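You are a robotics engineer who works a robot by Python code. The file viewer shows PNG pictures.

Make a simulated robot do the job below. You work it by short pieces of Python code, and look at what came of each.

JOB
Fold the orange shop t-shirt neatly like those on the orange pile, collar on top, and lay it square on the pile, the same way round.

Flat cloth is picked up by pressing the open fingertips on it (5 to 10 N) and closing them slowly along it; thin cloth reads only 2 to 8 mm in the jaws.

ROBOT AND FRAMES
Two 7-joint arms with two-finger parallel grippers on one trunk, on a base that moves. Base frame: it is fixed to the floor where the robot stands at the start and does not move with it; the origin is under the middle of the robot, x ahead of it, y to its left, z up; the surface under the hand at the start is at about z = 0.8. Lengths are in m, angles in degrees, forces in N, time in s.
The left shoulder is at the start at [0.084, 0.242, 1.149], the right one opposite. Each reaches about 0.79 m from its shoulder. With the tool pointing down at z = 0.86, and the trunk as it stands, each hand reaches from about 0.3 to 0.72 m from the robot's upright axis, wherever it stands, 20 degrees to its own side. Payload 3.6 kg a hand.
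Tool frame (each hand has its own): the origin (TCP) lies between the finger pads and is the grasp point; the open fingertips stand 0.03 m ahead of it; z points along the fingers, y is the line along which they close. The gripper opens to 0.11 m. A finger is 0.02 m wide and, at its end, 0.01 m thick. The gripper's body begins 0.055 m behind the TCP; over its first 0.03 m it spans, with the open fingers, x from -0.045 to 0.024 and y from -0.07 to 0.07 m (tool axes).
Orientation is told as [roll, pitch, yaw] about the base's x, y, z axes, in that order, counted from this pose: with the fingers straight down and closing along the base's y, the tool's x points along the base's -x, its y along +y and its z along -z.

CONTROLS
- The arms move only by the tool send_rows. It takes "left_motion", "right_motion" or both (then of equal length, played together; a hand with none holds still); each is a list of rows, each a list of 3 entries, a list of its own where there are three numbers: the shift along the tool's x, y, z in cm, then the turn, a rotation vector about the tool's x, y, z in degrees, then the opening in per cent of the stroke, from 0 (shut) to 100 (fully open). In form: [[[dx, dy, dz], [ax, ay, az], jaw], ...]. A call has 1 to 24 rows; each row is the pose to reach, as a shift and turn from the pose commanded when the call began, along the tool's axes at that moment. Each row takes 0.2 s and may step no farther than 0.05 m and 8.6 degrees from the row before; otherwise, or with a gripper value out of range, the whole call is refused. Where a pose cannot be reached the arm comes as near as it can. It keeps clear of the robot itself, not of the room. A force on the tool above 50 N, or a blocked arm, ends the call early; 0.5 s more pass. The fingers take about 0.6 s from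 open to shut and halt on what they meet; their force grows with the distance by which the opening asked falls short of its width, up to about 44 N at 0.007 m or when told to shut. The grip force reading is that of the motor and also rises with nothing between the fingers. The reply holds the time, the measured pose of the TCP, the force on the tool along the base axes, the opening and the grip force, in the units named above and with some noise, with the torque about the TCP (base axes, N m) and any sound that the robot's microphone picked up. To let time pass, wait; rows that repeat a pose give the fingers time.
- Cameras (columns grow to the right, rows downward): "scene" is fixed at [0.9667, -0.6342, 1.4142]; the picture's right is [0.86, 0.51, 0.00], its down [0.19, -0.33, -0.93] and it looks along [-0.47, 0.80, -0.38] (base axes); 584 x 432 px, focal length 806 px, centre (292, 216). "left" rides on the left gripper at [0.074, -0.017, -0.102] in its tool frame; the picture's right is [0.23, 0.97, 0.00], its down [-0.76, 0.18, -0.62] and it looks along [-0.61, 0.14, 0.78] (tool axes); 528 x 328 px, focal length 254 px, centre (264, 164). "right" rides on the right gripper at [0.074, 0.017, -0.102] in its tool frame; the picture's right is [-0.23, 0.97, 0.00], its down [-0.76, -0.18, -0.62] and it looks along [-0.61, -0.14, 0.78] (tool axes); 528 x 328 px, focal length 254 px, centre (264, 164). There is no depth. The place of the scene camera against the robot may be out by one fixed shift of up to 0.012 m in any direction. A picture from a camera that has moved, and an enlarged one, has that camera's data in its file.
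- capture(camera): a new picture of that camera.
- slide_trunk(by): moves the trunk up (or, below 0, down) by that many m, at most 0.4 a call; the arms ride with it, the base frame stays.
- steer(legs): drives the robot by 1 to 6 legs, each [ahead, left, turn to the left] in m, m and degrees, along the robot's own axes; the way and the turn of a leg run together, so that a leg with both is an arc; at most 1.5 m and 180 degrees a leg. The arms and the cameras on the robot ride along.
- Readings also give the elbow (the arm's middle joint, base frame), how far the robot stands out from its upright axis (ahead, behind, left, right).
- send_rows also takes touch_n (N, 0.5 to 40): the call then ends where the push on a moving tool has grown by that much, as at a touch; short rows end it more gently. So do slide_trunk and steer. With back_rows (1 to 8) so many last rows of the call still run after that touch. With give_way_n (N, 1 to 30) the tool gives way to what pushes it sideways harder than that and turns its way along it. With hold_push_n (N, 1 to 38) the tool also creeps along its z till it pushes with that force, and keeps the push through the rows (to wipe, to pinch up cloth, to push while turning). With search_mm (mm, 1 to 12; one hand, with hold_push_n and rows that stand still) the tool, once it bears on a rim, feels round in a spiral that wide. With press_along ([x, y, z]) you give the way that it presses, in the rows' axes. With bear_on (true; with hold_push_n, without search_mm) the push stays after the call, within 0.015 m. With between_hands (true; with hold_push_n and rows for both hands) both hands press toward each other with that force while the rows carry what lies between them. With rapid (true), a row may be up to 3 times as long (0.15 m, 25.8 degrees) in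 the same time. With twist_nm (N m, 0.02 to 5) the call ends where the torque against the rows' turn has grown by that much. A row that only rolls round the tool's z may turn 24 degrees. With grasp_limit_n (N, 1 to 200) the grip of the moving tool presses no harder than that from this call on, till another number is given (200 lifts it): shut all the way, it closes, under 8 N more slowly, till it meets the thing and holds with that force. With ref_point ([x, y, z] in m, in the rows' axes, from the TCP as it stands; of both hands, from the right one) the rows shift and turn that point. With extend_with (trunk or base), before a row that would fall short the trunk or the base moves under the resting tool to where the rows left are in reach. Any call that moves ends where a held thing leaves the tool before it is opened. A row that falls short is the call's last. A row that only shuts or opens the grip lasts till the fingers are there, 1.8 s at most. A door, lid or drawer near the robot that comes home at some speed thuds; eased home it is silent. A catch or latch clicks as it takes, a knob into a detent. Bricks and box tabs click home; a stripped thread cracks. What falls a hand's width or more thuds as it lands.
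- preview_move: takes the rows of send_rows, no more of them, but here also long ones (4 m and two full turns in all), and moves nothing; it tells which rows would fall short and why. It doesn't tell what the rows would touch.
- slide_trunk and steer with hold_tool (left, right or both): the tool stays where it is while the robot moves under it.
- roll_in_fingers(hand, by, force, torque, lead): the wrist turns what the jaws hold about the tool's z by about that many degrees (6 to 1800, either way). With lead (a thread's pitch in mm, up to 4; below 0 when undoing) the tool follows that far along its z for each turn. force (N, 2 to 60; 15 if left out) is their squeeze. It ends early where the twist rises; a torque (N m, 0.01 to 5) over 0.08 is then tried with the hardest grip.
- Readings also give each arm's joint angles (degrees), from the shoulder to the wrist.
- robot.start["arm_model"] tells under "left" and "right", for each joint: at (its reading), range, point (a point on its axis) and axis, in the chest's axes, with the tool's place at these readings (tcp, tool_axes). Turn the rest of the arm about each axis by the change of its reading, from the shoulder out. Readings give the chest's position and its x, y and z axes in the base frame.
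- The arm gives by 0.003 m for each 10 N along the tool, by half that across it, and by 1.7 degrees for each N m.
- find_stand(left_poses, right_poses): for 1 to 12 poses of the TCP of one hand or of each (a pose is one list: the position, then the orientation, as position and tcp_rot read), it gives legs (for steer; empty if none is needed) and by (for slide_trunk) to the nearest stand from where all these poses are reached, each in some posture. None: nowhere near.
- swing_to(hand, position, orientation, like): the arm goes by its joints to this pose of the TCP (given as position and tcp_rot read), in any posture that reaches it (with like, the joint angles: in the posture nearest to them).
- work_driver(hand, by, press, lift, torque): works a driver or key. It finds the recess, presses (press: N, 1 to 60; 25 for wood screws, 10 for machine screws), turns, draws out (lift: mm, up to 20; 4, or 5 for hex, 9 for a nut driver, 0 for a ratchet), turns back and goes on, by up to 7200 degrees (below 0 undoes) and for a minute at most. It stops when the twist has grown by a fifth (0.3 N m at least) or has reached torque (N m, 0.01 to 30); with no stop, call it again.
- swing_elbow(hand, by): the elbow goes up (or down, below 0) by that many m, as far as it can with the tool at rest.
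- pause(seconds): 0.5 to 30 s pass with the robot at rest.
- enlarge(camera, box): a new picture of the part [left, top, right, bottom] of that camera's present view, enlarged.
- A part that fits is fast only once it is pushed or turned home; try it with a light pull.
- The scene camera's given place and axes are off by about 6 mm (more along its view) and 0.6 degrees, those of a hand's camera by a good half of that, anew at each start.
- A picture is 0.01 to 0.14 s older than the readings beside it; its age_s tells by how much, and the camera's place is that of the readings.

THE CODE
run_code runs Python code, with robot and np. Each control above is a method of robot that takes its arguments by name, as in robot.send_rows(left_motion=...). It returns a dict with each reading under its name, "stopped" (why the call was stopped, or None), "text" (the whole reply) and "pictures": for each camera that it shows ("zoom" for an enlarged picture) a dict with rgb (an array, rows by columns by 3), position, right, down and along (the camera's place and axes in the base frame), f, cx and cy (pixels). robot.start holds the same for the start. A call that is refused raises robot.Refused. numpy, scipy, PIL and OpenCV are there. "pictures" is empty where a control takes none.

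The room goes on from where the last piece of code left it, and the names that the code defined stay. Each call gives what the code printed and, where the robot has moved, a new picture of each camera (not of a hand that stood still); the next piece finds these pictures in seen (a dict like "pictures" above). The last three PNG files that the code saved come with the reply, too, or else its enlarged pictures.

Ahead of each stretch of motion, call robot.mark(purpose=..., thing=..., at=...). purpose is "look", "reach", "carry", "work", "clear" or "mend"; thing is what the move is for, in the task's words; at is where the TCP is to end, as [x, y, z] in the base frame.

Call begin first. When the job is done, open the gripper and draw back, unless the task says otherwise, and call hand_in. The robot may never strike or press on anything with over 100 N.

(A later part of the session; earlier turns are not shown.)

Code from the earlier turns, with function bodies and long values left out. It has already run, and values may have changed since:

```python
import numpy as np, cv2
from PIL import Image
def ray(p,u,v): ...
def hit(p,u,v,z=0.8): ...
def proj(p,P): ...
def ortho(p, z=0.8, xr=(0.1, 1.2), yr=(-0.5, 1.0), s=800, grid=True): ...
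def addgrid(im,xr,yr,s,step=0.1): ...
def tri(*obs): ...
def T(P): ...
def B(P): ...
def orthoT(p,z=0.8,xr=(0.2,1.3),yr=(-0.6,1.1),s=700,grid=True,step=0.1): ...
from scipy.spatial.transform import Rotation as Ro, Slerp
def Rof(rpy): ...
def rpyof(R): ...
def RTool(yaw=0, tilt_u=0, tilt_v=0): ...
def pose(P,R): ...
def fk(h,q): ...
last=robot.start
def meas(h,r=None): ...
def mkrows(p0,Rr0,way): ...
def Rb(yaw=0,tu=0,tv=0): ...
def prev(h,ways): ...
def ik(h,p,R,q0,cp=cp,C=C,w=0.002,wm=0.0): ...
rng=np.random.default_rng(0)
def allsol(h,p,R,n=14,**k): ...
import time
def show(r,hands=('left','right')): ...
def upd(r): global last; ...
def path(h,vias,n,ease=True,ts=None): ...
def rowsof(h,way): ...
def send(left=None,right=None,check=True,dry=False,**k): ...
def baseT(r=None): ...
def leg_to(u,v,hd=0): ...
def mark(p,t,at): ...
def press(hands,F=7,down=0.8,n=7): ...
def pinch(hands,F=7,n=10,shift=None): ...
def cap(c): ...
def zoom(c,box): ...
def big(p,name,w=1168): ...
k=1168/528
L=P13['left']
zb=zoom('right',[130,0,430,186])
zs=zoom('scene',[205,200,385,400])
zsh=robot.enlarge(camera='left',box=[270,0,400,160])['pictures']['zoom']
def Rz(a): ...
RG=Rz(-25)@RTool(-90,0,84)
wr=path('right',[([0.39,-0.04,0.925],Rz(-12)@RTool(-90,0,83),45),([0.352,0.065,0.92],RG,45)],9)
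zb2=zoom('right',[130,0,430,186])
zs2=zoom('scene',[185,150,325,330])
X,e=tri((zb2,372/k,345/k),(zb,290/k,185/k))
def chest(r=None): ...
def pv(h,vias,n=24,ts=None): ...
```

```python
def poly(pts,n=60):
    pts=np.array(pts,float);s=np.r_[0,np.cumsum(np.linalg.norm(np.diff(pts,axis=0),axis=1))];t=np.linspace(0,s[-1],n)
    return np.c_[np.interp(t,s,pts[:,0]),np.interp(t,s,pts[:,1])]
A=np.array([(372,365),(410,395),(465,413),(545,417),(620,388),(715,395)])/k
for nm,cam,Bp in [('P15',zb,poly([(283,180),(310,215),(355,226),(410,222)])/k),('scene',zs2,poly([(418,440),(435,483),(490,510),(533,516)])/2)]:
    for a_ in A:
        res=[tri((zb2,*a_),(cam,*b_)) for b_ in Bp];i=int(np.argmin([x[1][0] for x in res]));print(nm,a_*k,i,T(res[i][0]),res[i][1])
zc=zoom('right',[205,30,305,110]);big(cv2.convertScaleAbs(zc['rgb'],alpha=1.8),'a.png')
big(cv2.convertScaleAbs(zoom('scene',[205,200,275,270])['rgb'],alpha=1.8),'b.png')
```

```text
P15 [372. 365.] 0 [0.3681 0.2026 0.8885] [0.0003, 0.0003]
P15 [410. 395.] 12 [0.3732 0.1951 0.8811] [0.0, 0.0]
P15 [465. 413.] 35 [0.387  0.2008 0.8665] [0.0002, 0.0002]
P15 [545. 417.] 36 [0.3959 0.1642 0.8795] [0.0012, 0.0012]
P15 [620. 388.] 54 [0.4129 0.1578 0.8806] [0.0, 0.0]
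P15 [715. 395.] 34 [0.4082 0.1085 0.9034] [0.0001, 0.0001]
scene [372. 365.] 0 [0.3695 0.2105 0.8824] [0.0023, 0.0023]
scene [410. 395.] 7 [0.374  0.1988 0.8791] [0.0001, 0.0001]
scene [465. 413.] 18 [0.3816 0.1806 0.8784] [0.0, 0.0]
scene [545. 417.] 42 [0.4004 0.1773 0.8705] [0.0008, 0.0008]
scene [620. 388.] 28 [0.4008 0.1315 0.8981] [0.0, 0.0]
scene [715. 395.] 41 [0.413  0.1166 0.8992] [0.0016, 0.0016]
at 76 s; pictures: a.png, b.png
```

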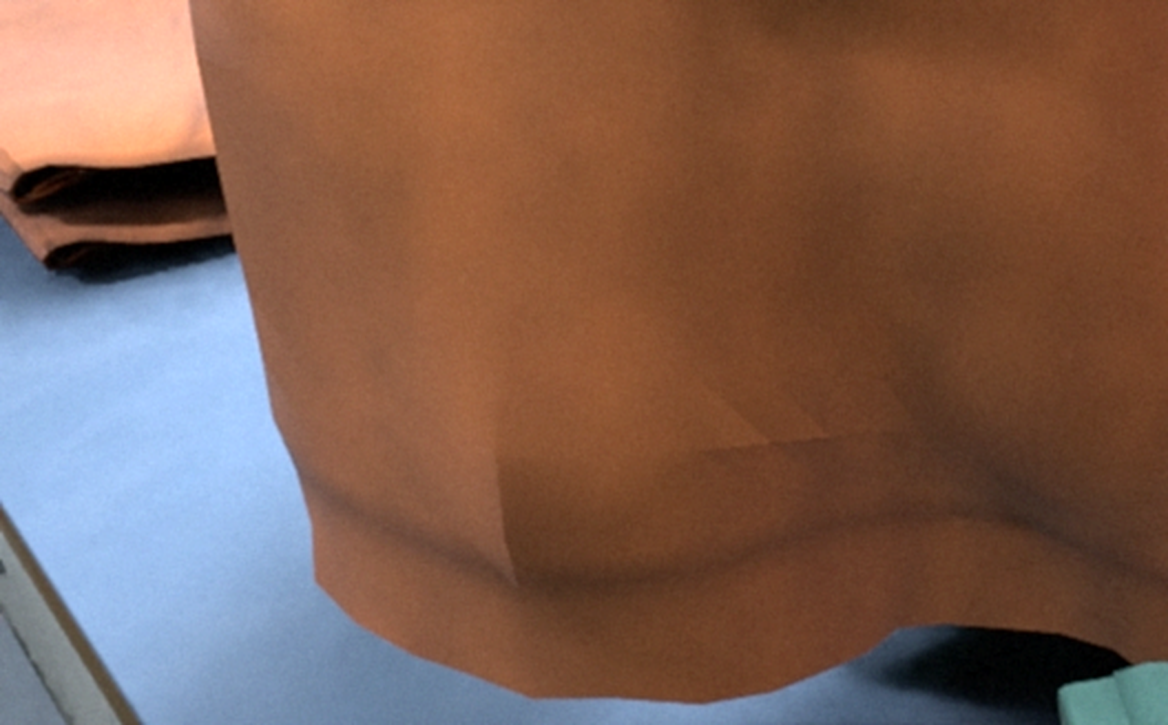

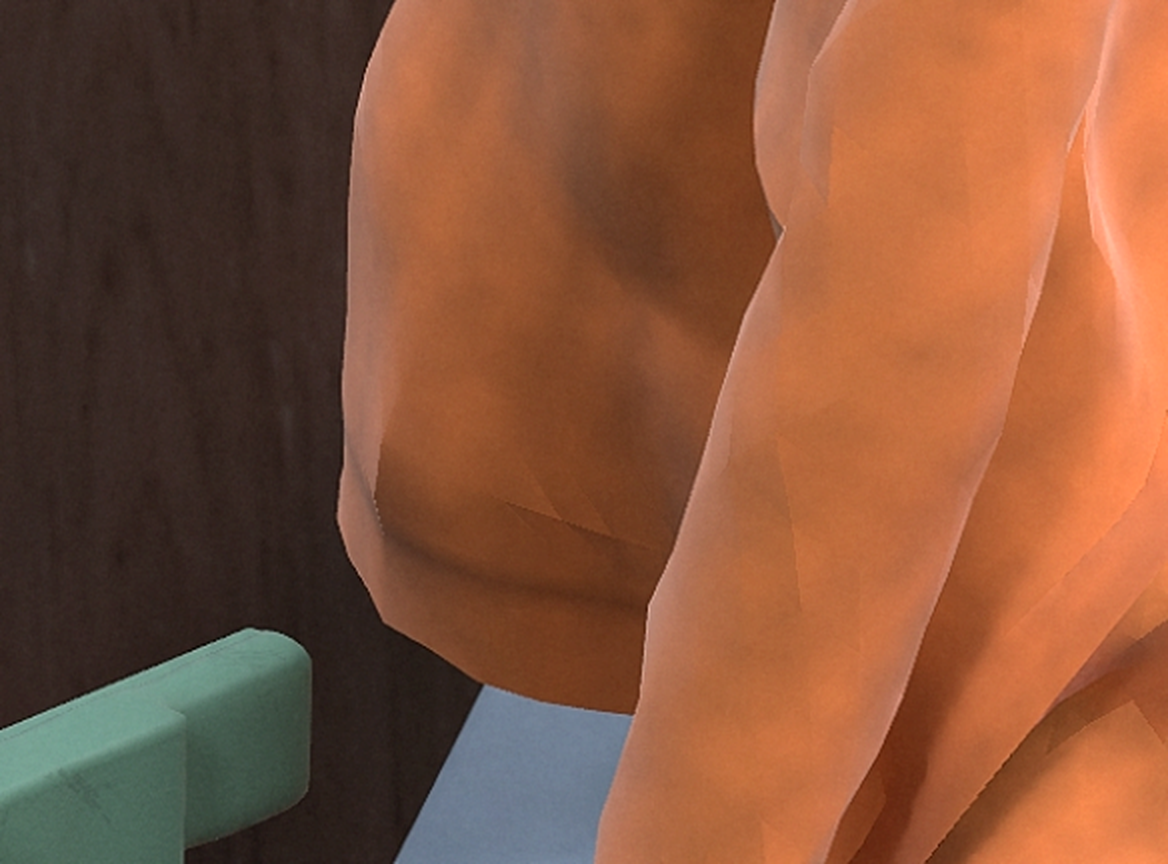

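```python
mark('mend','orange t-shirt: let it hang free from the sleeve',[0.44,0.19,1.64])
r=upd(robot.slide_trunk(by=0.21)); show(r); print(T(r['chest position']),r['chest axes'],r['trunk travel left (down, up)'])
```

```text
t 79.5 stopped None
left T [0.4406 0.1894 1.6376] rotT [ 72.2   0.1 -90. ] F [-0.1  0.3 -1.3] w 0.0038 gf 14.5 q [ 124.   45.  -62.  102.  100. -114.   -3.]
right T [0.3519 0.0648 1.1282] rotT [   3.    84.1 -111.8] F [ 0.6 -0.8 -0.5] w 0.0493 gf 0.1 q [ 59.  24. -96. 110. -28. -29. -80.]
[-0.019  -0.0513  1.3618] [[0.9253, 0.3775, -0.0372], [-0.3778, 0.9259, -0.0001], [0.0344, 0.0142, 0.9993]] [-0.476, 0.288]
at 80 s; pictures: scene, right, left
```

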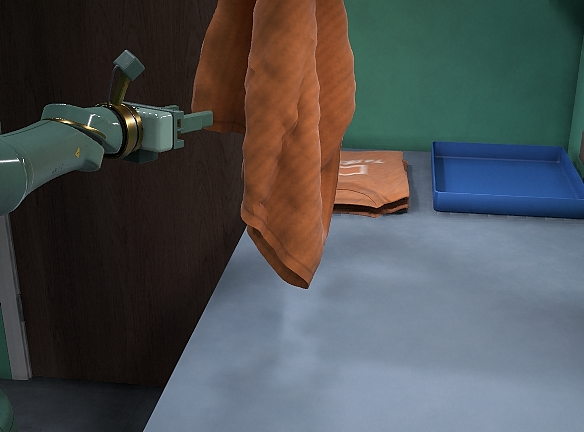

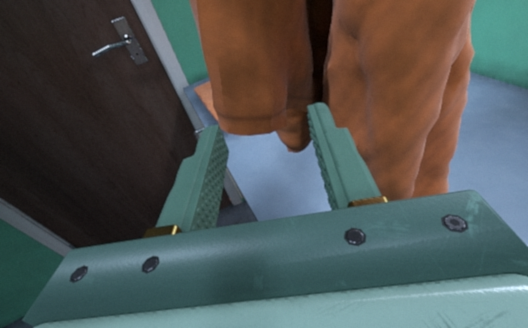

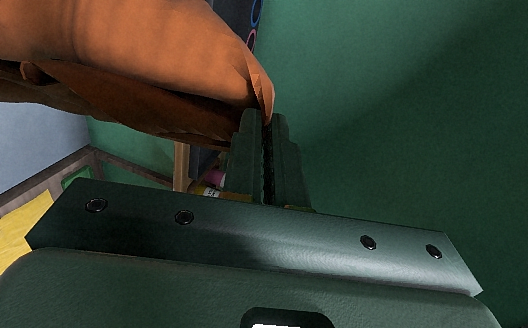

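```python
def tipsof(h):
    p,R=meas(h); return T(p+0.03*R[:,2])
def tcp_for(tips,R): return np.array(tips,float)-0.03*T(R[:,2])
tl=tipsof('left');print(tl)
RL2=Rz(65)@RTool(-90,72)
wl=path('left',[(tcp_for([0.49,0.23,1.625],RL2),RL2,0)],15)
wr=path('right',[([0.39,-0.04,1.125],Rz(-12)@RTool(-90,0,83),45),([0.49,-0.06,1.12],RTool(-90,0,82),55)],15)
send(wl,wr,dry=True)
r=send(wl,wr)
r=upd(robot.pause(seconds=1.5))
P17={'right':cap('right'),'scene':cap('scene')}
zb2=zoom('right',[130,0,430,186]);big(zb2,'b.png');zs2=zoom('scene',[200,0,420,200]);big(zs2,'a.png')
```

```text
[0.4692 0.1895 1.6284]
every row is in reach
t 85.0 stopped None
left T [0.4772 0.2039 1.636 ] rotT [ 72.1   0.1 -25.1] F [-0.1 -0.2 -1. ] w 0.0038 gf 14.5 q [ 147.   10. -119.   63.  128. -148.   53.]
right T [ 0.4896 -0.06    1.1208] rotT [ -1.8  81.8 -91.9] F [ 0.7 -0.7 -0.3] w 0.0612 gf 0.1 q [  59.   25.  -71.   66.  -48.   60. -111.]
at 87 s; pictures: scene, right, left, b.png, a.png
```

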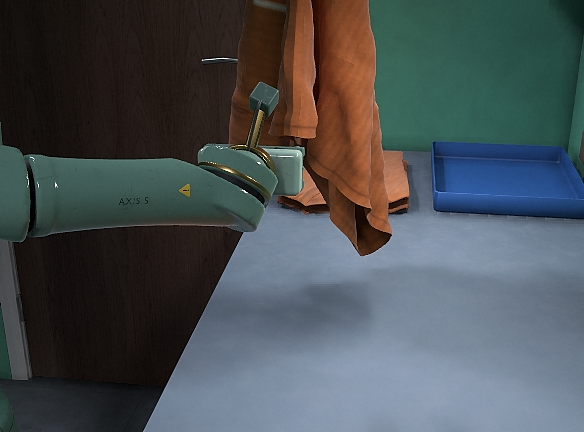

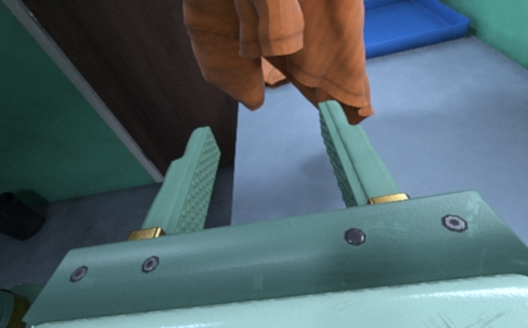

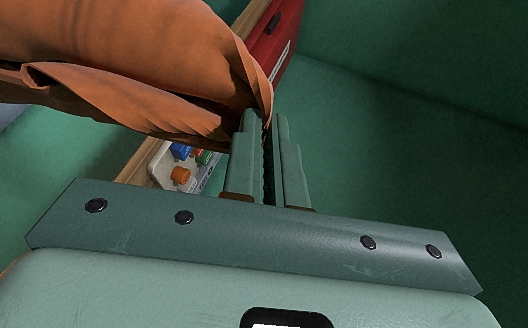

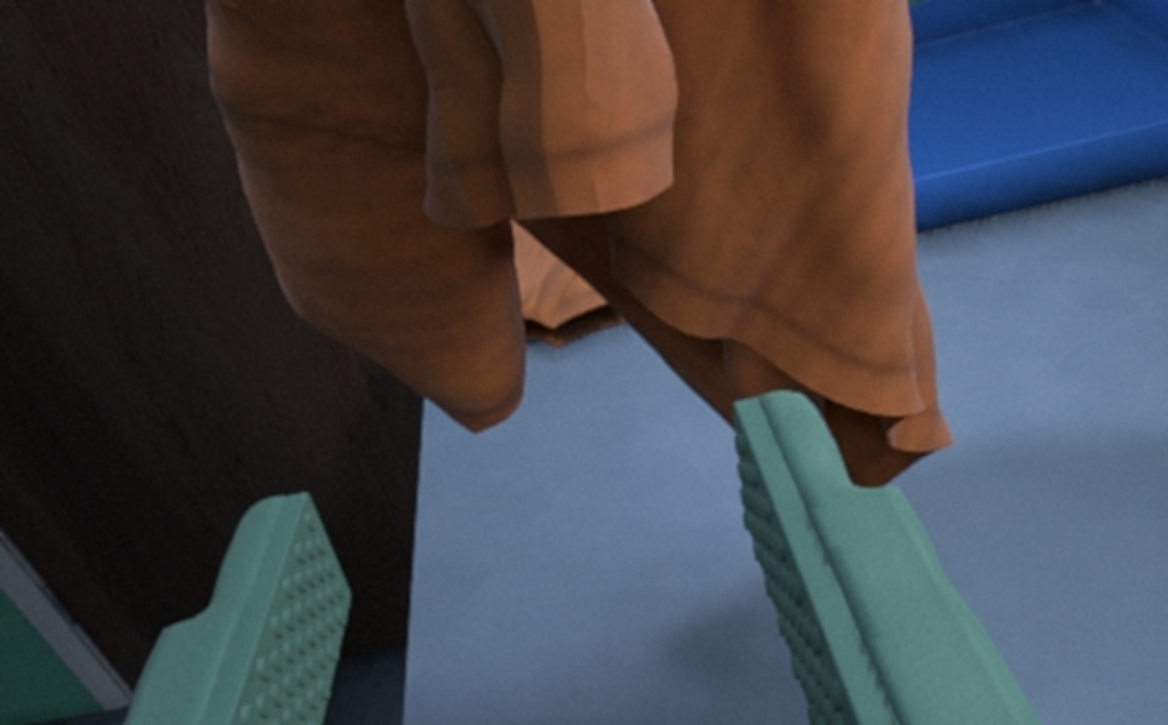

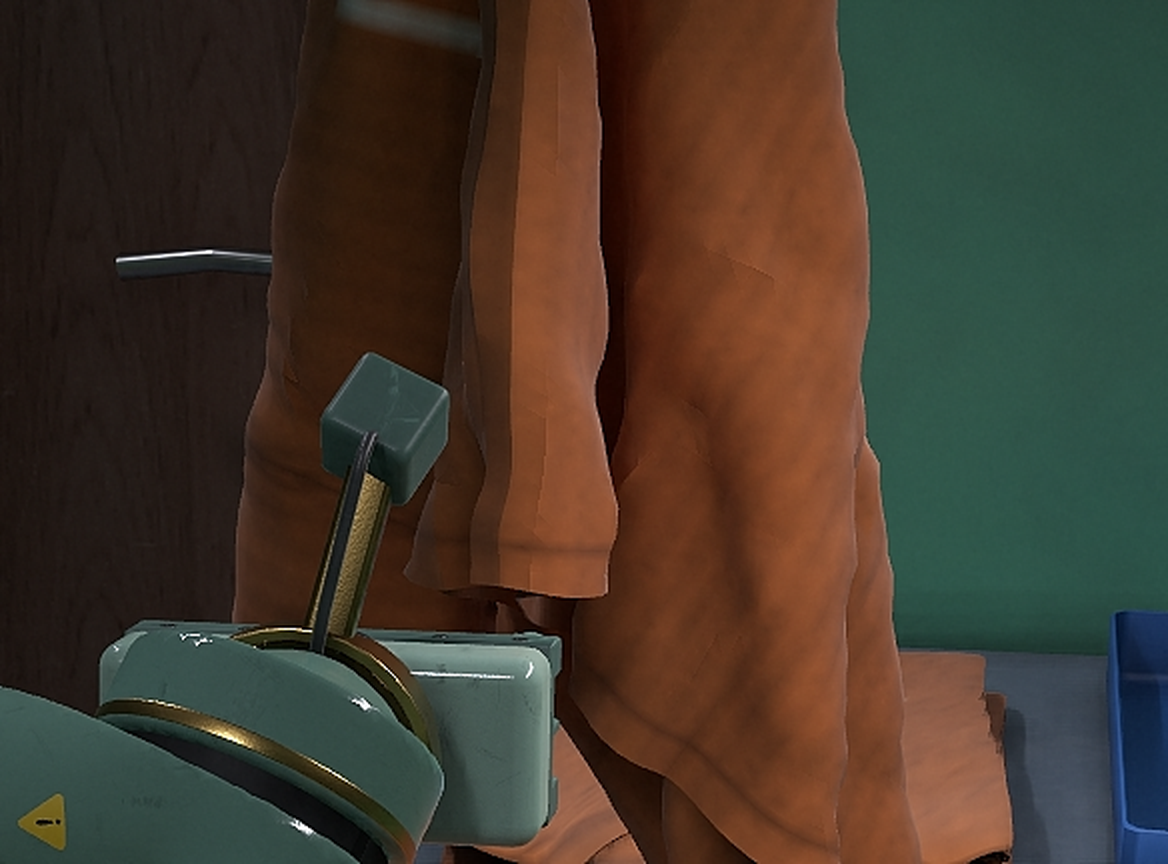

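```python
for nm,a_,b_ in [('lobe',(425,210),(405,573)),('left',(512,218),(470,585)),('mid',(556,215),(498,587)),('mid2',(598,213),(535,594)),('right',(672,180),(607,594)),('rs',(672,120),(614,545)),('next fold',(612,280),(572,690))]:
    X,e=tri((zb2,a_[0]/k,a_[1]/k),(zs2,b_[0]/2,b_[1]/2));print(nm,T(X),e)
X,e=tri((zb2,478/k,432/k),(P17['scene'],235,232));print('sleeve?',T(X),e)
X,e=tri((zb2,870/k,487/k),(P17['scene'],362,256));print('lowest',T(X),e)
big(cv2.convertScaleAbs(zoom('scene',[255,70,335,150])['rgb'],alpha=1.5),'a.png')
```

```text
lobe [0.4521 0.1981 1.0701] [0.0004, 0.0004]
left [0.4848 0.1393 1.0847] [0.0003, 0.0003]
mid [0.4978 0.1172 1.0916] [0.0009, 0.0009]
mid2 [0.5094 0.1182 1.0892] [0.0004, 0.0004]
right [0.5312 0.1328 1.0862] [0.0009, 0.0009]
rs [0.5332 0.131  1.103 ] [0.0005, 0.0005]
next fold [0.5115 0.1919 1.0318] [0.0007, 0.0007]
sleeve? [0.3767 0.4196 0.8158] [0.0301, 0.0301]
lowest [0.6064 0.2204 0.8736] [0.0112, 0.0112]
at 87 s; pictures: a.png
```

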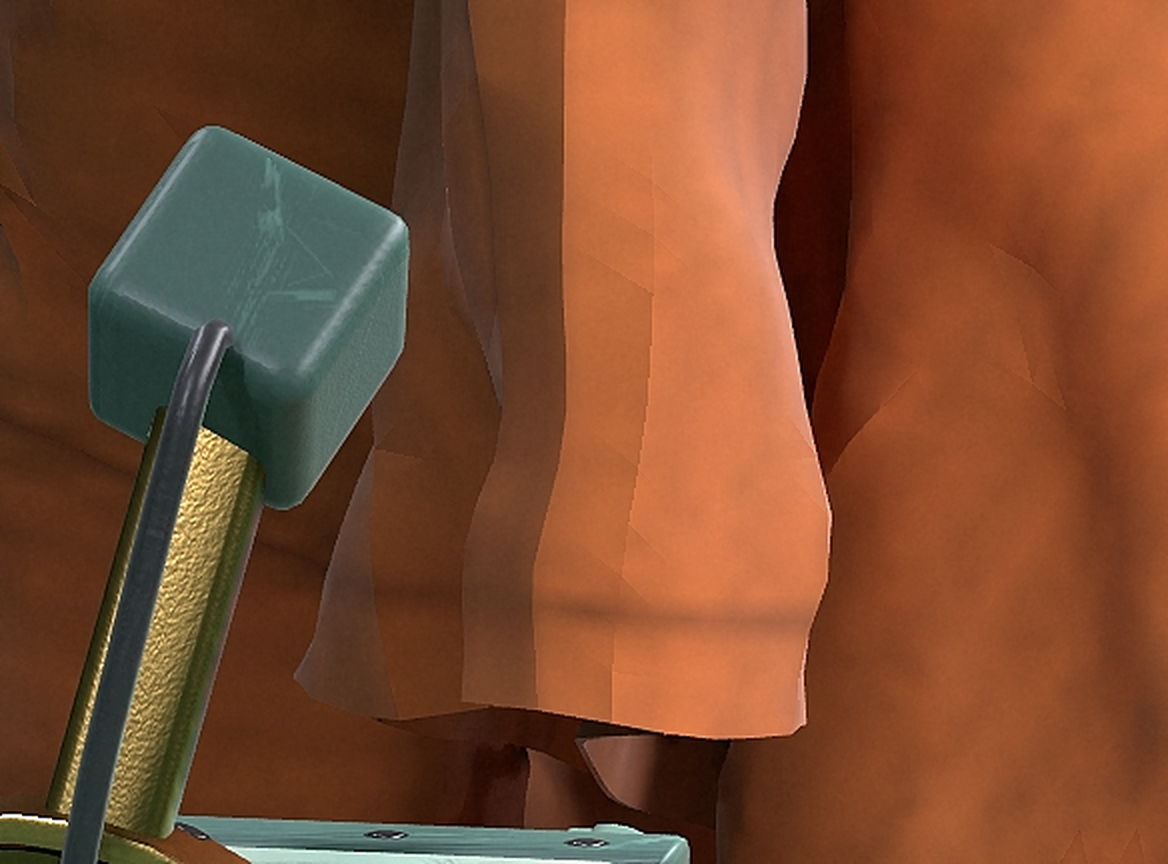

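```python
az=np.radians(62);dG=np.array([np.cos(az),np.sin(az),0]);nG=np.array([np.sin(az),-np.cos(az),0])
RG=Rz(-28)@RTool(-90,0,86)
crest=np.array([0.498,0.117,1.107])
mark('mend','orange t-shirt, near hem corner',crest)
wr=path('right',[(tcp_for(crest-0.012*nG-0.055*dG,RG),RG,65)],7)
r=send(right=wr)
P18={'right':cap('right'),'scene':cap('scene')}
zb3=zoom('right',[150,0,390,149]);big(cv2.convertScaleAbs(zb3['rgb'],alpha=1.4),'b.png')
```

```text
t 89.5 stopped None
right T [0.4479 0.0477 1.1097] rotT [  -0.5   86.2 -118.5] F [ 0.2 -0.4 -0.5] w 0.0703 gf 0.1 q [ 50.  20. -79.  91. -44.  -7. -81.]
at 89 s; pictures: scene, right, b.png
```

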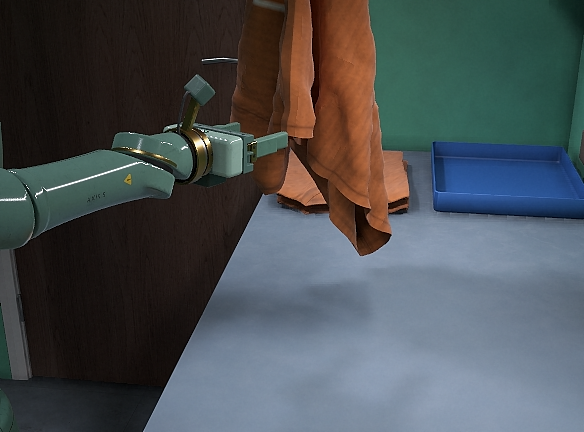

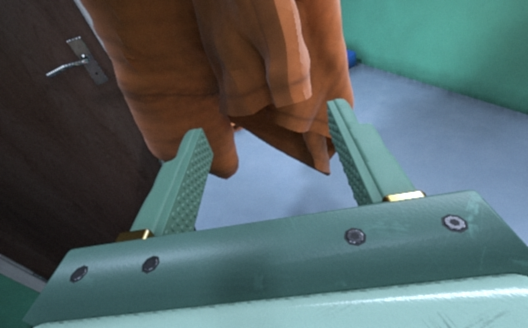

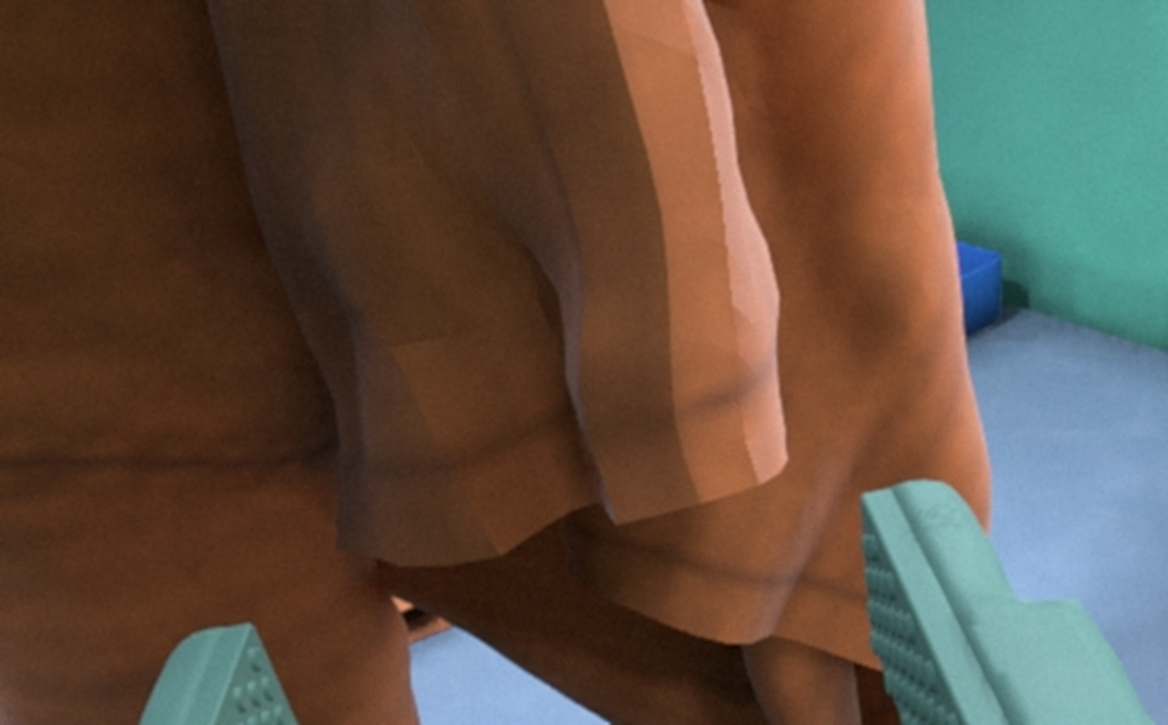

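```python
for nm,a_,b_ in [('lobe',(425,210),(338,548)),('seam',(512,218),(617,523)),('mid',(556,215),(698,502)),('mid2',(598,213),(758,484)),('right',(672,180),(787,460))]:
    X,e=tri((zb2,a_[0]/k,a_[1]/k),(zb3,b_[0]/k,b_[1]/k));X=T(X);print(nm,X,e,'depth,lat',(X-tipsof('right'))@dG,(X-tipsof('right'))@nG)
```

```text
lobe [0.4569 0.1628 1.0829] [0.0011, 0.0011] depth,lat 0.07589195973843971 -0.04615323362258915
seam [0.4869 0.1049 1.0977] [0.0018, 0.0018] depth,lat 0.03892261761119568 0.007581218750236354
mid [0.4984 0.1001 1.0977] [0.0019, 0.0019] depth,lat 0.04000940842552088 0.019925009755121955
mid2 [0.5089 0.0999 1.0958] [0.0018, 0.0018] depth,lat 0.044802397131932056 0.02930131973817573
right [0.529  0.1212 1.0869] [0.0051, 0.0051] depth,lat 0.07303194172375872 0.037123947862997886
at 89 s; pictures: none, as the robot has not moved
```

```python
t0_=tipsof('right');tg=t0_+0.061*dG+0.016*nG;tg[2]=1.113
t1=t0_+0.02*dG+0.016*nG;t1[2]=1.112
wr=path('right',[(tcp_for(t1,RG),RG,56),(tcp_for(tg,RG),RG,54)],6)
wr+=[(wr[-1][0],RG,j) for j in (40,26,14,0,0,0)]
r=send(right=wr,grasp_limit_n=14)
zb3=zoom('right',[150,20,390,169]);big(cv2.convertScaleAbs(zb3['rgb'],alpha=1.4),'b.png')
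```

```text
t 95.8 stopped None
right T [0.4901 0.0939 1.1149] rotT [   1.1   85.8 -117. ] F [ 0.6 -0.4 -0.1] w 0.0028 gf 14.2 q [ 53.   9. -76.  75. -47.  -0. -82.]
at 96 s; pictures: scene, right, b.png
```

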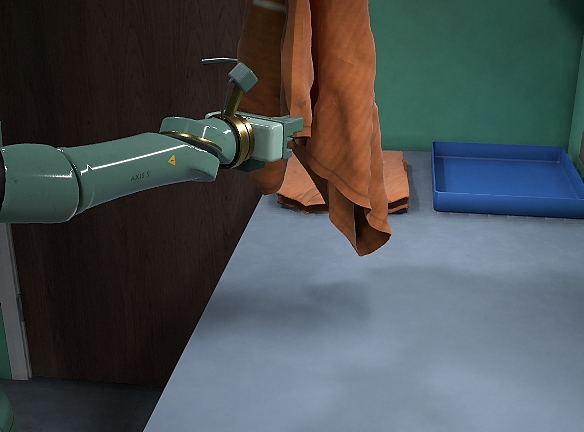

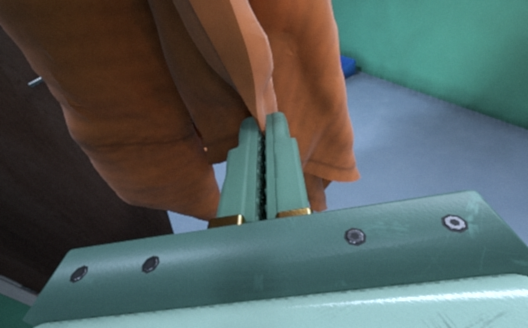

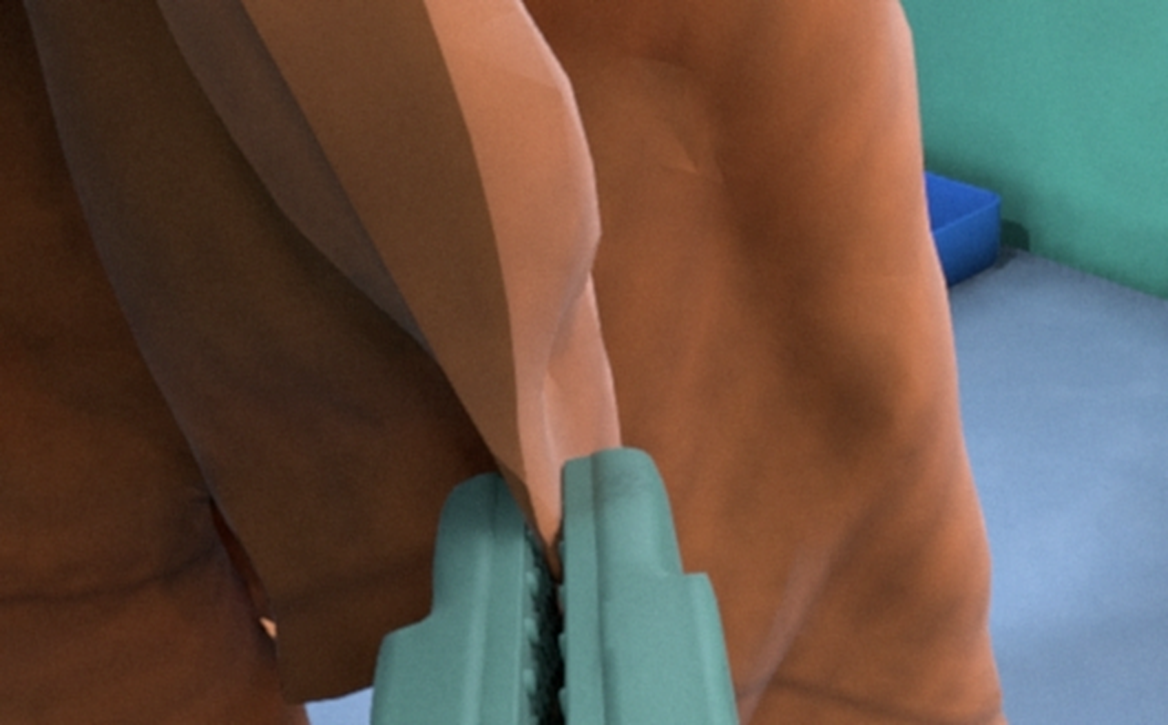

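```python
mark('mend','orange t-shirt: spread it between both hands',[0.48,-0.29,1.51])
RA=RTool(-90,72);RB=RTool(-90,60)
Rmid=RTool(-90,0,65);Rmid2=RTool(-90,30,30)
wl=path('left',[(tcp_for([0.50,0.22,1.565],RA),RA,0)],24)
wr=path('right',[(tcp_for([0.505,-0.02,1.165],Rmid),Rmid,0),(tcp_for([0.505,-0.20,1.32],Rmid2),Rmid2,0),(tcp_for([0.50,-0.29,1.51],RB),RB,0)],24)
def sep(wl,wr): return np.round([np.linalg.norm(a[0]+0.03*a[1][:,2]-b[0]-0.03*b[1][:,2]) for a,b in zip(wl,wr)],3)
print(sep(wl,wr)); send(wl,wr,dry=True)
def simq(h,way,r=None):
    q=np.array((r or last)[h+'_joint angles']);out=[]
    for p,R,j in way:
        q,e,er,el=ik(h,p,R,q,w=0.01,wm=0.01,**chest(r));out.append(np.r_[np.round(q),round(e,3),round(er,1)])
    return np.array(out)
print(simq('right',wr)[::3])
```

```text
[0.525 0.523 0.521 0.519 0.516 0.513 0.511 0.509 0.507 0.505 0.503 0.503
 0.502 0.502 0.502 0.501 0.501 0.502 0.503 0.505 0.507 0.509 0.511 0.513]
every row is in reach
[[  56.   12.  -79.   76.  -46.    3.  -80.    0.    0.]
 [  66.   20.  -84.   77.  -48.   20.  -79.    0.    0.]
 [  76.   26.  -86.   73.  -53.   47.  -86.    0.    0.]
 [  89.   36.  -91.   85.  -66.   51.  -76.    0.    0.]
 [ 103.   46.  -93.   96.  -84.   59.  -67.    0.    0.]
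 [ 115.   51.  -93.  103. -101.   70.  -62.    0.    0.]
 [ 124.   53.  -93.  107. -116.   80.  -58.    0.    0.]
 [ 132.   52.  -94.  108. -127.   88.  -57.    0.    0.]]
at 96 s; pictures: scene
```

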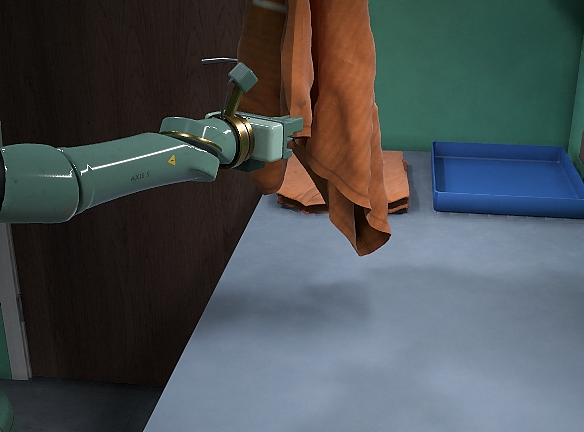

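```python
r=send(wl,wr)
P19={'scene':cap('scene')};big(P19['scene'],'a.png')
```

```text
t 101.2 stopped None
left T [0.4708 0.2198 1.5746] rotT [ 71.9  -0.2 -89.7] F [-0.4 -0.1 -0.7] w 0.0038 gf 14.3 q [127.  55. -80. 108.  91. -93.  -8.]
right T [ 0.4745 -0.2914  1.5243] rotT [ 59.9   0.3 -89.8] F [-0.4  0.3 -1.1] w 0.0028 gf 14.9 q [ 152.   48. -116.  107. -120.   76.  -50.]
at 102 s; pictures: scene, right, left, a.png
```

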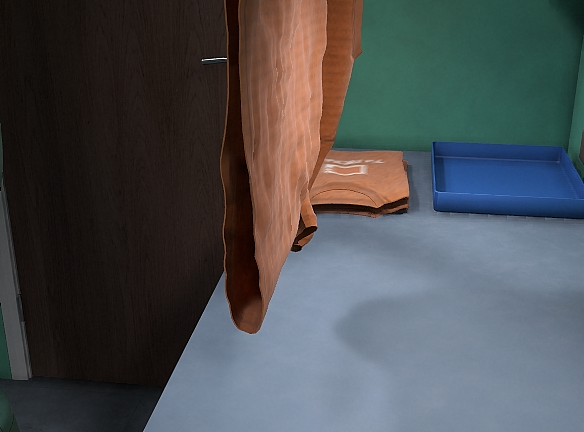

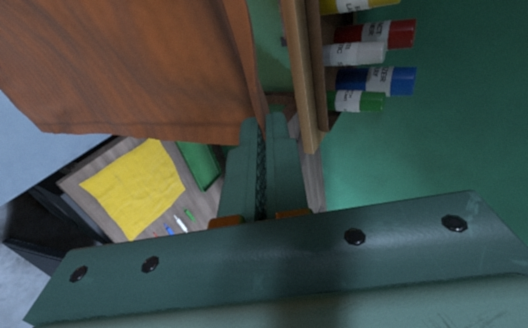

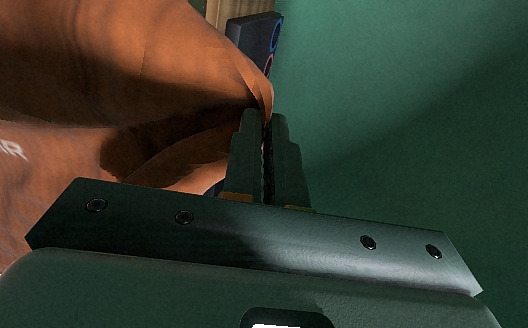

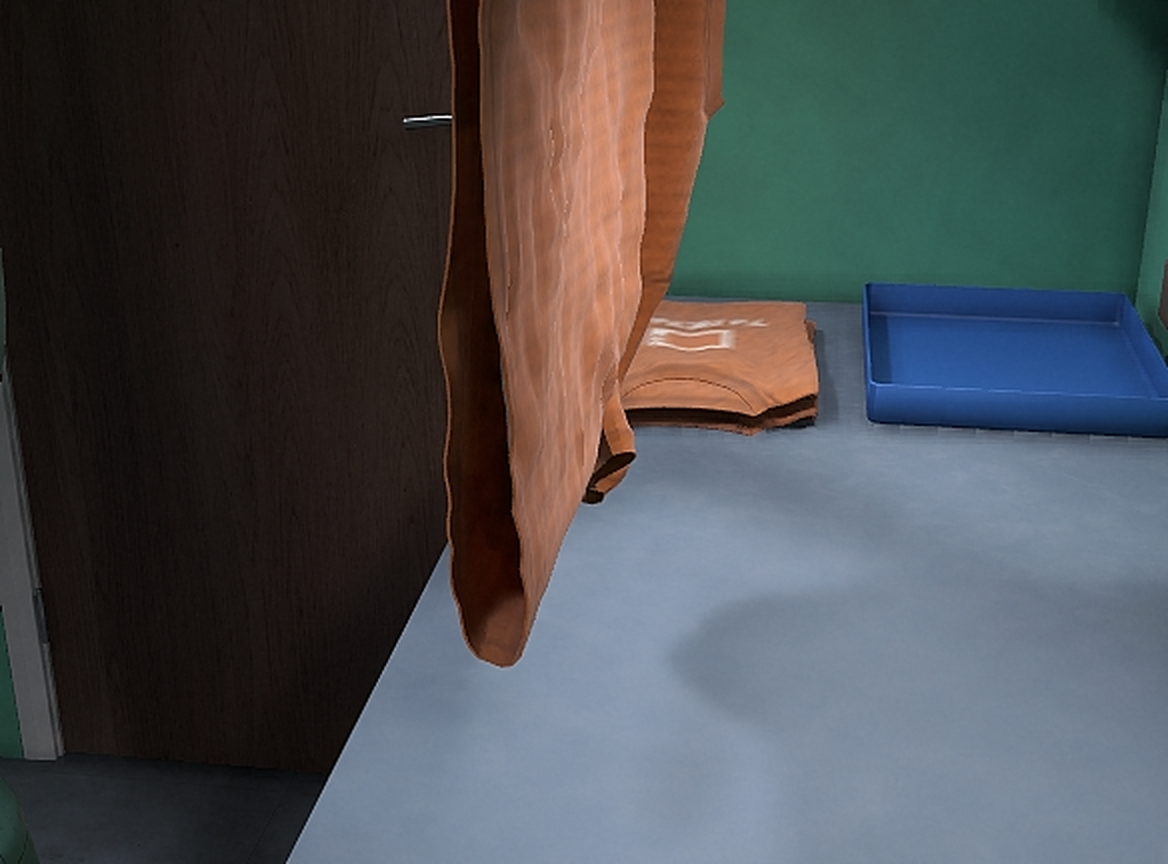

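```python
P19.update(left=cap('left'),right=cap('right'))
def atv(p,u,v,vv):
    o,d=ray(p,u,v);o=T(o);d=T(d);return o+d*(vv-o[1])/d[1]
sc=P19['scene']
print('hem bottom',[atv(sc,252,333,v) for v in (-0.3,-0.27,-0.24)])
print('hem bottom tri',T(tri((sc,252,333),(P19['right'],42,131))[0]),tri((sc,252,333),(P19['right'],42,131))[1])
print('sleeve bottom',[atv(sc,297,251,v) for v in (0.1,0.15,0.2)])
print('sleeve low corner',[atv(sc,317,228,v) for v in (0.0,0.05,0.1)])
print('far shoulder',[atv(sc,335,140,v) for v in (0.27,0.32)])
print('far collar',[atv(sc,361,52,v) for v in (0.33,0.38)])
print(tipsof('left'),tipsof('right'))
big(zoom('right',[240,0,440,180]),'a.png');big(zoom('scene',[270,130,370,270]),'b.png')
for p,u,v in [(P19['right'],280,0),(P19['right'],296,0),(P19['right'],304,152),(P19['right'],317,150),(P19['left'],207,0),(P19['left'],220,0)]:
    o,d=ray(p,u,v);o=T(o);d=T(d);print((u,v),o+d*(1.373-o[2])/d[2],o+d*(1.40-o[2])/d[2])
```

```text
hem bottom [array([ 0.5222, -0.3   ,  1.0214]), array([ 0.5161, -0.27  ,  1.0033]), array([ 0.5099, -0.24  ,  0.9852])]
hem bottom tri [ 0.5189 -0.3448  1.0447] [0.0123, 0.0123]
sleeve bottom [array([0.5097, 0.1   , 0.9231]), array([0.5027, 0.15  , 0.8998]), array([0.4958, 0.2   , 0.8765])]
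sleeve low corner [array([0.5495, 0.    , 1.0042]), array([0.544 , 0.05  , 0.9827]), array([0.5384, 0.1   , 0.9612])]
far shoulder [array([0.5463, 0.27  , 1.0411]), array([0.5419, 0.32  , 1.0258])]
far collar [array([0.5793, 0.33  , 1.1695]), array([0.5764, 0.38  , 1.16  ])]
[0.4994 0.2199 1.5653] [ 0.5004 -0.2912  1.5093]
(280, 0) [ 0.7956 -0.2659  1.373 ] [ 0.746 -0.26   1.4  ]
(296, 0) [ 0.85  -0.277  1.373] [ 0.7936 -0.2697  1.4   ]
(304, 152) [ 0.7895 -0.5513  1.373 ] [ 0.7406 -0.51    1.4   ]
(317, 150) [ 0.8548 -0.5944  1.373 ] [ 0.7978 -0.5477  1.4   ]
(207, 0) [0.7888 0.2284 1.373 ] [0.7366 0.2365 1.4   ]
(220, 0) [0.835  0.2275 1.373 ] [0.777  0.2356 1.4   ]
at 103 s; pictures: a.png, b.png
```

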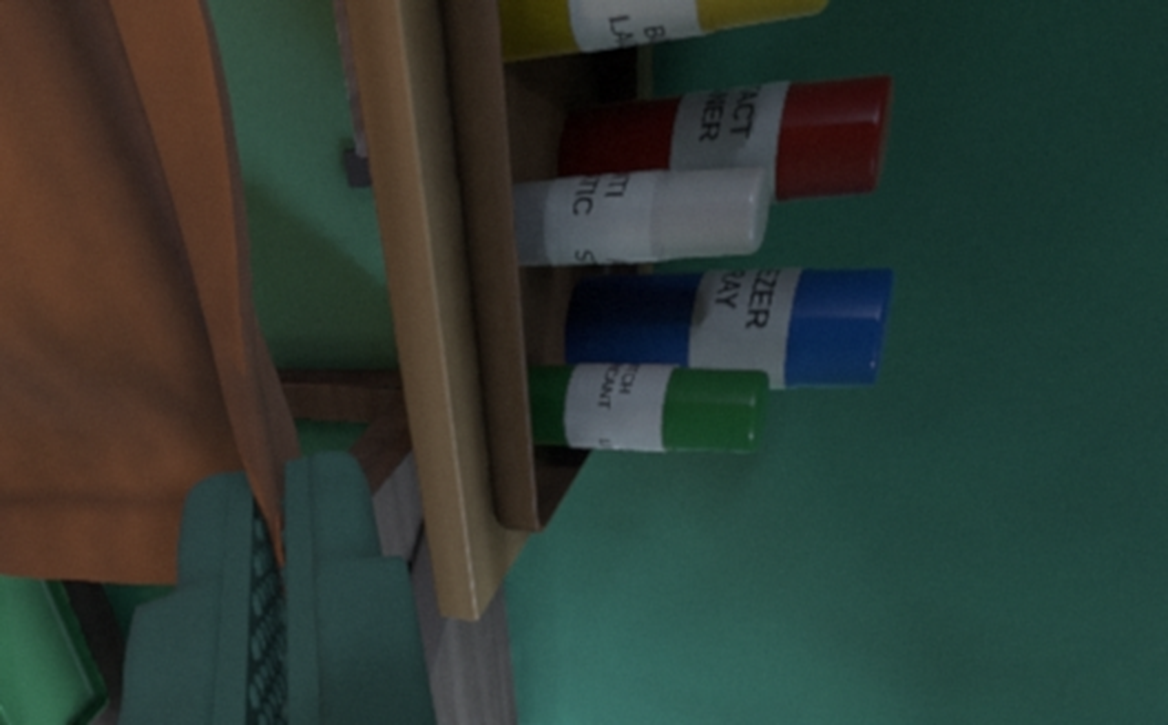

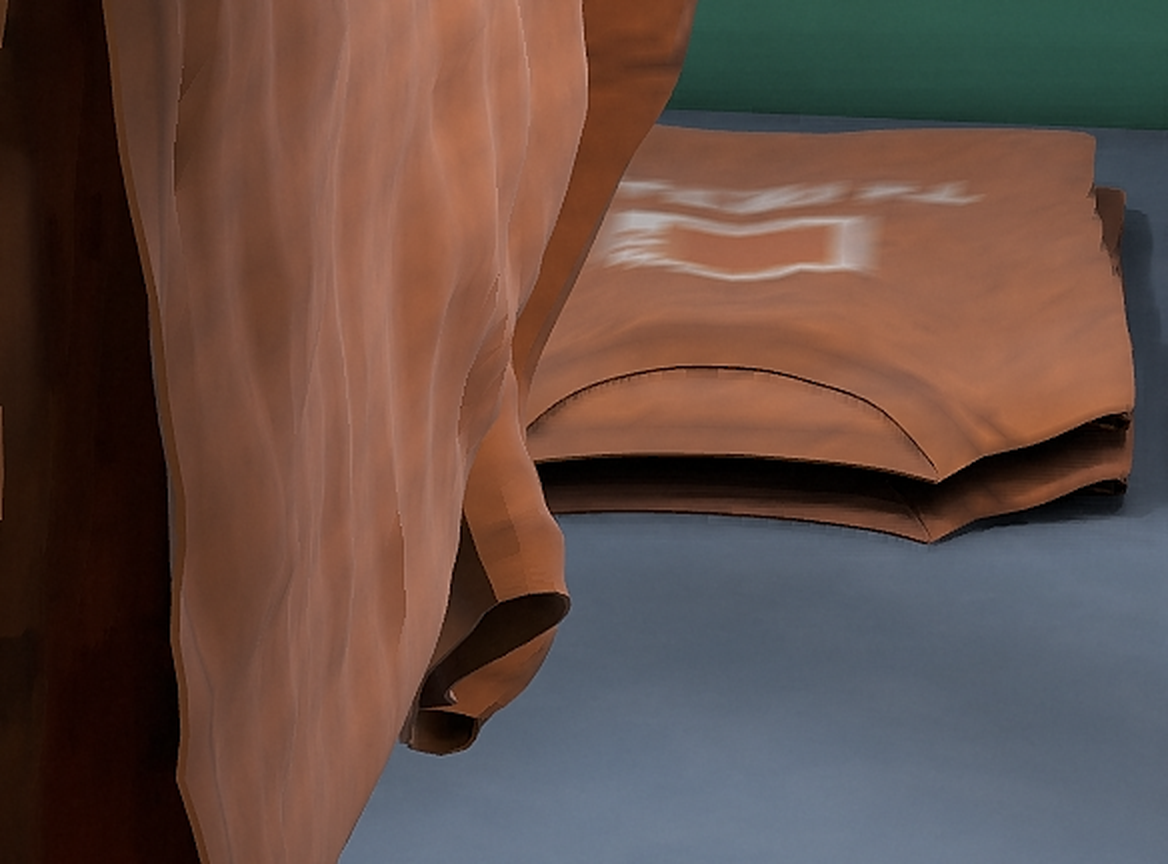

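```python
def simchain(rows,damp=0.3,mu=0.8,lag=0.12,L=0.67,N=26,Tend=1.0,kb=0.02):
    # rows: (n,2) tip positions (u,h) every 0.2 s, rows[0] = start
    ds=L/N;x=np.c_[np.full(N+1,rows[0][0]),rows[0][1]-ds*np.arange(N+1)];v=np.zeros_like(x)
    s=ds*np.arange(N+1);m=np.where(s<0.06,0.25,np.where(s<0.55,1.0,0.25));w=1/m;w[0]=0
    dt=0.002;tt=np.arange(len(rows))*0.2;h=np.array(rows[0],float);h1=h.copy();log=[]
    for i in range(int((tt[-1]+Tend)/dt)):
        t=i*dt;c=np.array([np.interp(t,tt,rows[:,0]),np.interp(t,tt,rows[:,1])])
        h1+=(c-h1)*dt/(lag/2);h+=(h1-h)*dt/(lag/2)
        v[:,1]-=9.81*dt;v*=1-damp*dt;p=x+v*dt;p[0]=h
        for it in range(6):
            for o in (0,1):
                a=np.arange(o,N,2);d=p[a+1]-p[a];l=np.linalg.norm(d,axis=1,keepdims=True);cc=(l-ds)*d/l/(w[a]+w[a+1])[:,None]
                p[a]+=w[a,None]*cc;p[a+1]-=w[a+1,None]*cc
        b=(p[:-2]+p[2:])/2-p[1:-1];b*=kb*0.02;p[1:-1]+=2*b;p[2:]-=b;p[1:-2]-=b[1:]
        pen=np.maximum(0,-p[:,1]);p[:,1]+=pen;dx=p[:,0]-x[:,0];p[:,0]-=np.sign(dx)*np.minimum(np.abs(dx),mu*pen)
        v=(p-x)/dt;x=p
        if i%50==0: log.append(x.copy())
    return np.array(log)
def drawsim(logs,name):
    ims=[]
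    for lg in logs:
        im=np.full((450,450,3),255,np.uint8)
        for j,xx in enumerate(lg): cv2.polylines(im,[np.c_[(xx[:,0]-0.2)*500,430-xx[:,1]*500].astype(np.int32)],False,(int(255*j/len(lg)),0,255-int(255*j/len(lg))),1)
        cv2.rectangle(im,(300,430-int(0.6*500)),(450,430-int(0.57*500)),(0,0,0),-1);ims.append(im)
    Image.fromarray(np.hstack(ims)).save(name)
rows=np.array([(0.50,0.765),(0.53,0.765),(0.60,0.765),(0.68,0.76),(0.73,0.735),(0.735,0.67),(0.70,0.58),(0.645,0.50),(0.585,0.43),(0.53,0.37),(0.48,0.32),(0.44,0.28),(0.40,0.245),(0.37,0.22),(0.35,0.20)])
logs=[simchain(rows,damp=d) for d in (0.2,1.5,4)]
for lg in logs: print(lg[-1][-1],lg[-1][21],lg[:,:,0].max(), lg[:,:,0][(lg[:,:,1]>0.55)].max())
drawsim(logs,'a.png')
```

```text
[0.8387 0.    ] [0.7098 0.    ] 0.9638639917988723 0.7520209945503223
[0.8466 0.    ] [0.7692 0.    ] 0.8876748874663535 0.7429288596479947
[0.7168 0.    ] [0.7842 0.    ] 0.7869522320808331 0.7317693890227402
at 103 s; pictures: a.png
```

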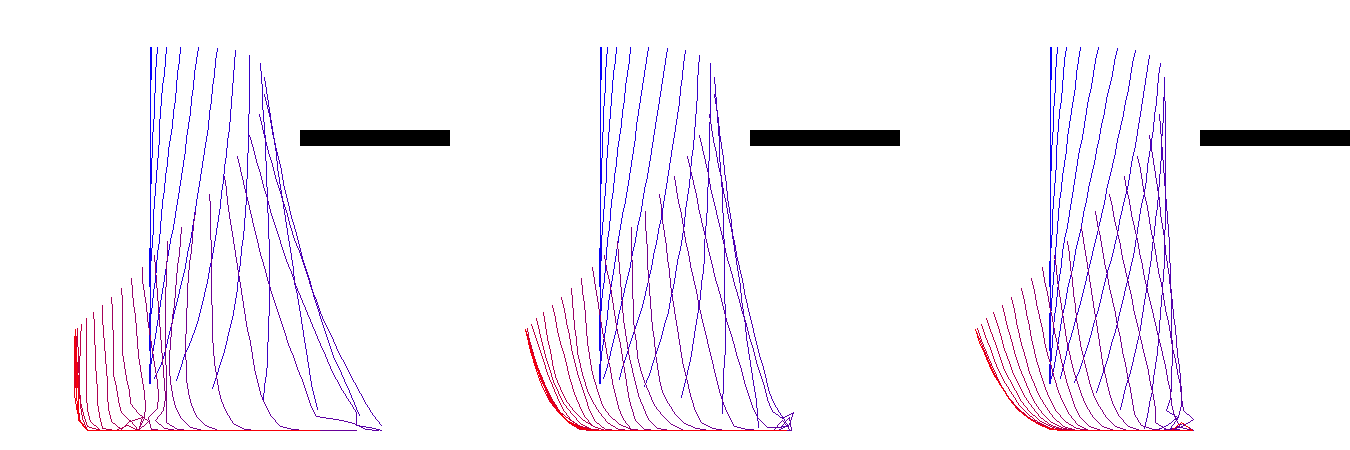

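```python
def simbatch(rows,damp,mu=0.8,lag=0.14,L=0.67,N=22,Tend=0.8,kb=0.06):
    Bn=len(rows);ds=L/N;x=np.zeros((Bn,N+1,2));x[...,0]=rows[:,0,0,None];x[...,1]=rows[:,0,1,None]-ds*np.arange(N+1);v=np.zeros_like(x)
    s=ds*np.arange(N+1);m=np.where(s<0.06,0.3,np.where(s<0.55,1.0,0.3));w=1/m;w[0]=0
    dt=0.004;n=rows.shape[1];h=rows[:,0].copy();h1=h.copy();log=[];shelf=np.zeros(Bn)
    for i in range(int(((n-1)*0.2+Tend)/dt)):
        f=min(i*dt/0.2,n-1-1e-9);j=int(f);c=rows[:,j]+(f-j)*(rows[:,j+1]-rows[:,j])
        h1+=(c-h1)*dt/(lag/2);h+=(h1-h)*dt/(lag/2)
        v[...,1]-=9.81*dt;v*=(1-damp*dt)[:,None,None];p=x+v*dt;p[:,0]=h
        b=((p[:,:-2]+p[:,2:])/2-p[:,1:-1])*kb*0.05;p[:,1:-1]+=2*b;p[:,2:]-=b;p[:,1:-2]-=b[:,1:]
        for it in range(8):
            for o in (0,1):
                d=p[:,o+1::2]-p[:,o:N:2];l=np.sqrt((d*d).sum(-1,keepdims=True));wa=w[o:N:2,None];wb=w[o+1::2,None];cc=(l-ds)*d/l/(wa+wb)
                p[:,o:N:2]+=wa*cc;p[:,o+1::2]-=wb*cc
        pen=np.maximum(0,-p[...,1]);p[...,1]+=pen;dx=p[...,0]-x[...,0];p[...,0]-=np.sign(dx)*np.minimum(np.abs(dx),mu*pen)
        v=(p-x)/dt;x=p;shelf=np.maximum(shelf,np.where(x[...,1]>0.53,x[...,0],0).max(1))
        if i%25==0: log.append(x.copy())
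    return np.array(log),shelf
base=np.array([(0.50,0.765),(0.53,0.765),(0.60,0.765),(0.68,0.76),(0.73,0.72),(0.73,0.61),(0.67,0.48),(0.57,0.37),(0.47,0.29),(0.40,0.24),(0.355,0.21),(0.335,0.20)])
damps=np.array([0.3,1.0,2.0])
def cost(R):
    Rr=np.repeat(R,3,0);lg,sh=simbatch(Rr,np.tile(damps,len(R)));x=lg[-1]
    tgt=0.895-0.67/22*np.arange(22,-1,-1)
    e=np.sqrt(((x[:,12:,0]-tgt[12:])**2).mean(1))+3*np.maximum(0,sh-0.755)
    acc=np.sqrt((np.diff(np.concatenate([R[:,:1],R,R[:,-1:]],1),2,axis=1)**2).sum((1,2)))
    return e.reshape(-1,3).mean(1)+0.12*acc,lg
t0=time.time();mu_=base.copy();sg=0.02
for g in range(14):
    nz=rng.normal(size=(60,)+base.shape);nz=(nz+np.roll(nz,1,1))/1.4;nz[:,0]=0;nz[:,-1]=0
    R=mu_+sg*nz;R[0]=mu_;R[...,0]=np.minimum(R[...,0],0.735);R[...,1]=np.minimum(R[...,1],0.80)
    c,_=cost(R);c+=10*np.maximum(0,np.linalg.norm(np.diff(R,axis=1),axis=2).max(1)-0.135)
    i=np.argsort(c)[:8];mu_=R[i].mean(0);sg*=0.9
print(time.time()-t0,c[0]);print(np.round(mu_,3))
lg,sh=simbatch(np.repeat(mu_[None],4,0),np.array([0.3,1,2,4.]));print(lg[-1][:,-1],lg[-1][:,18],sh)
drawsim([lg[:,i] for i in range(4)],'a.png')
```

```text
22.113913536071777 0.024891274116014852
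[[0.5   0.765]
 [0.557 0.776]
 [0.649 0.775]
 [0.704 0.772]
 [0.703 0.724]
 [0.68  0.627]
 [0.644 0.514]
 [0.574 0.408]
 [0.488 0.322]
 [0.414 0.25 ]
 [0.367 0.222]
 [0.335 0.2  ]]
[[0.8939 0.    ]
 [0.8943 0.    ]
 [0.8305 0.    ]
 [0.7164 0.    ]] [[0.772  0.    ]
 [0.7724 0.    ]
 [0.7695 0.    ]
 [0.6783 0.    ]] [0.732  0.7241 0.7147 0.7012]
at 103 s; pictures: a.png
```

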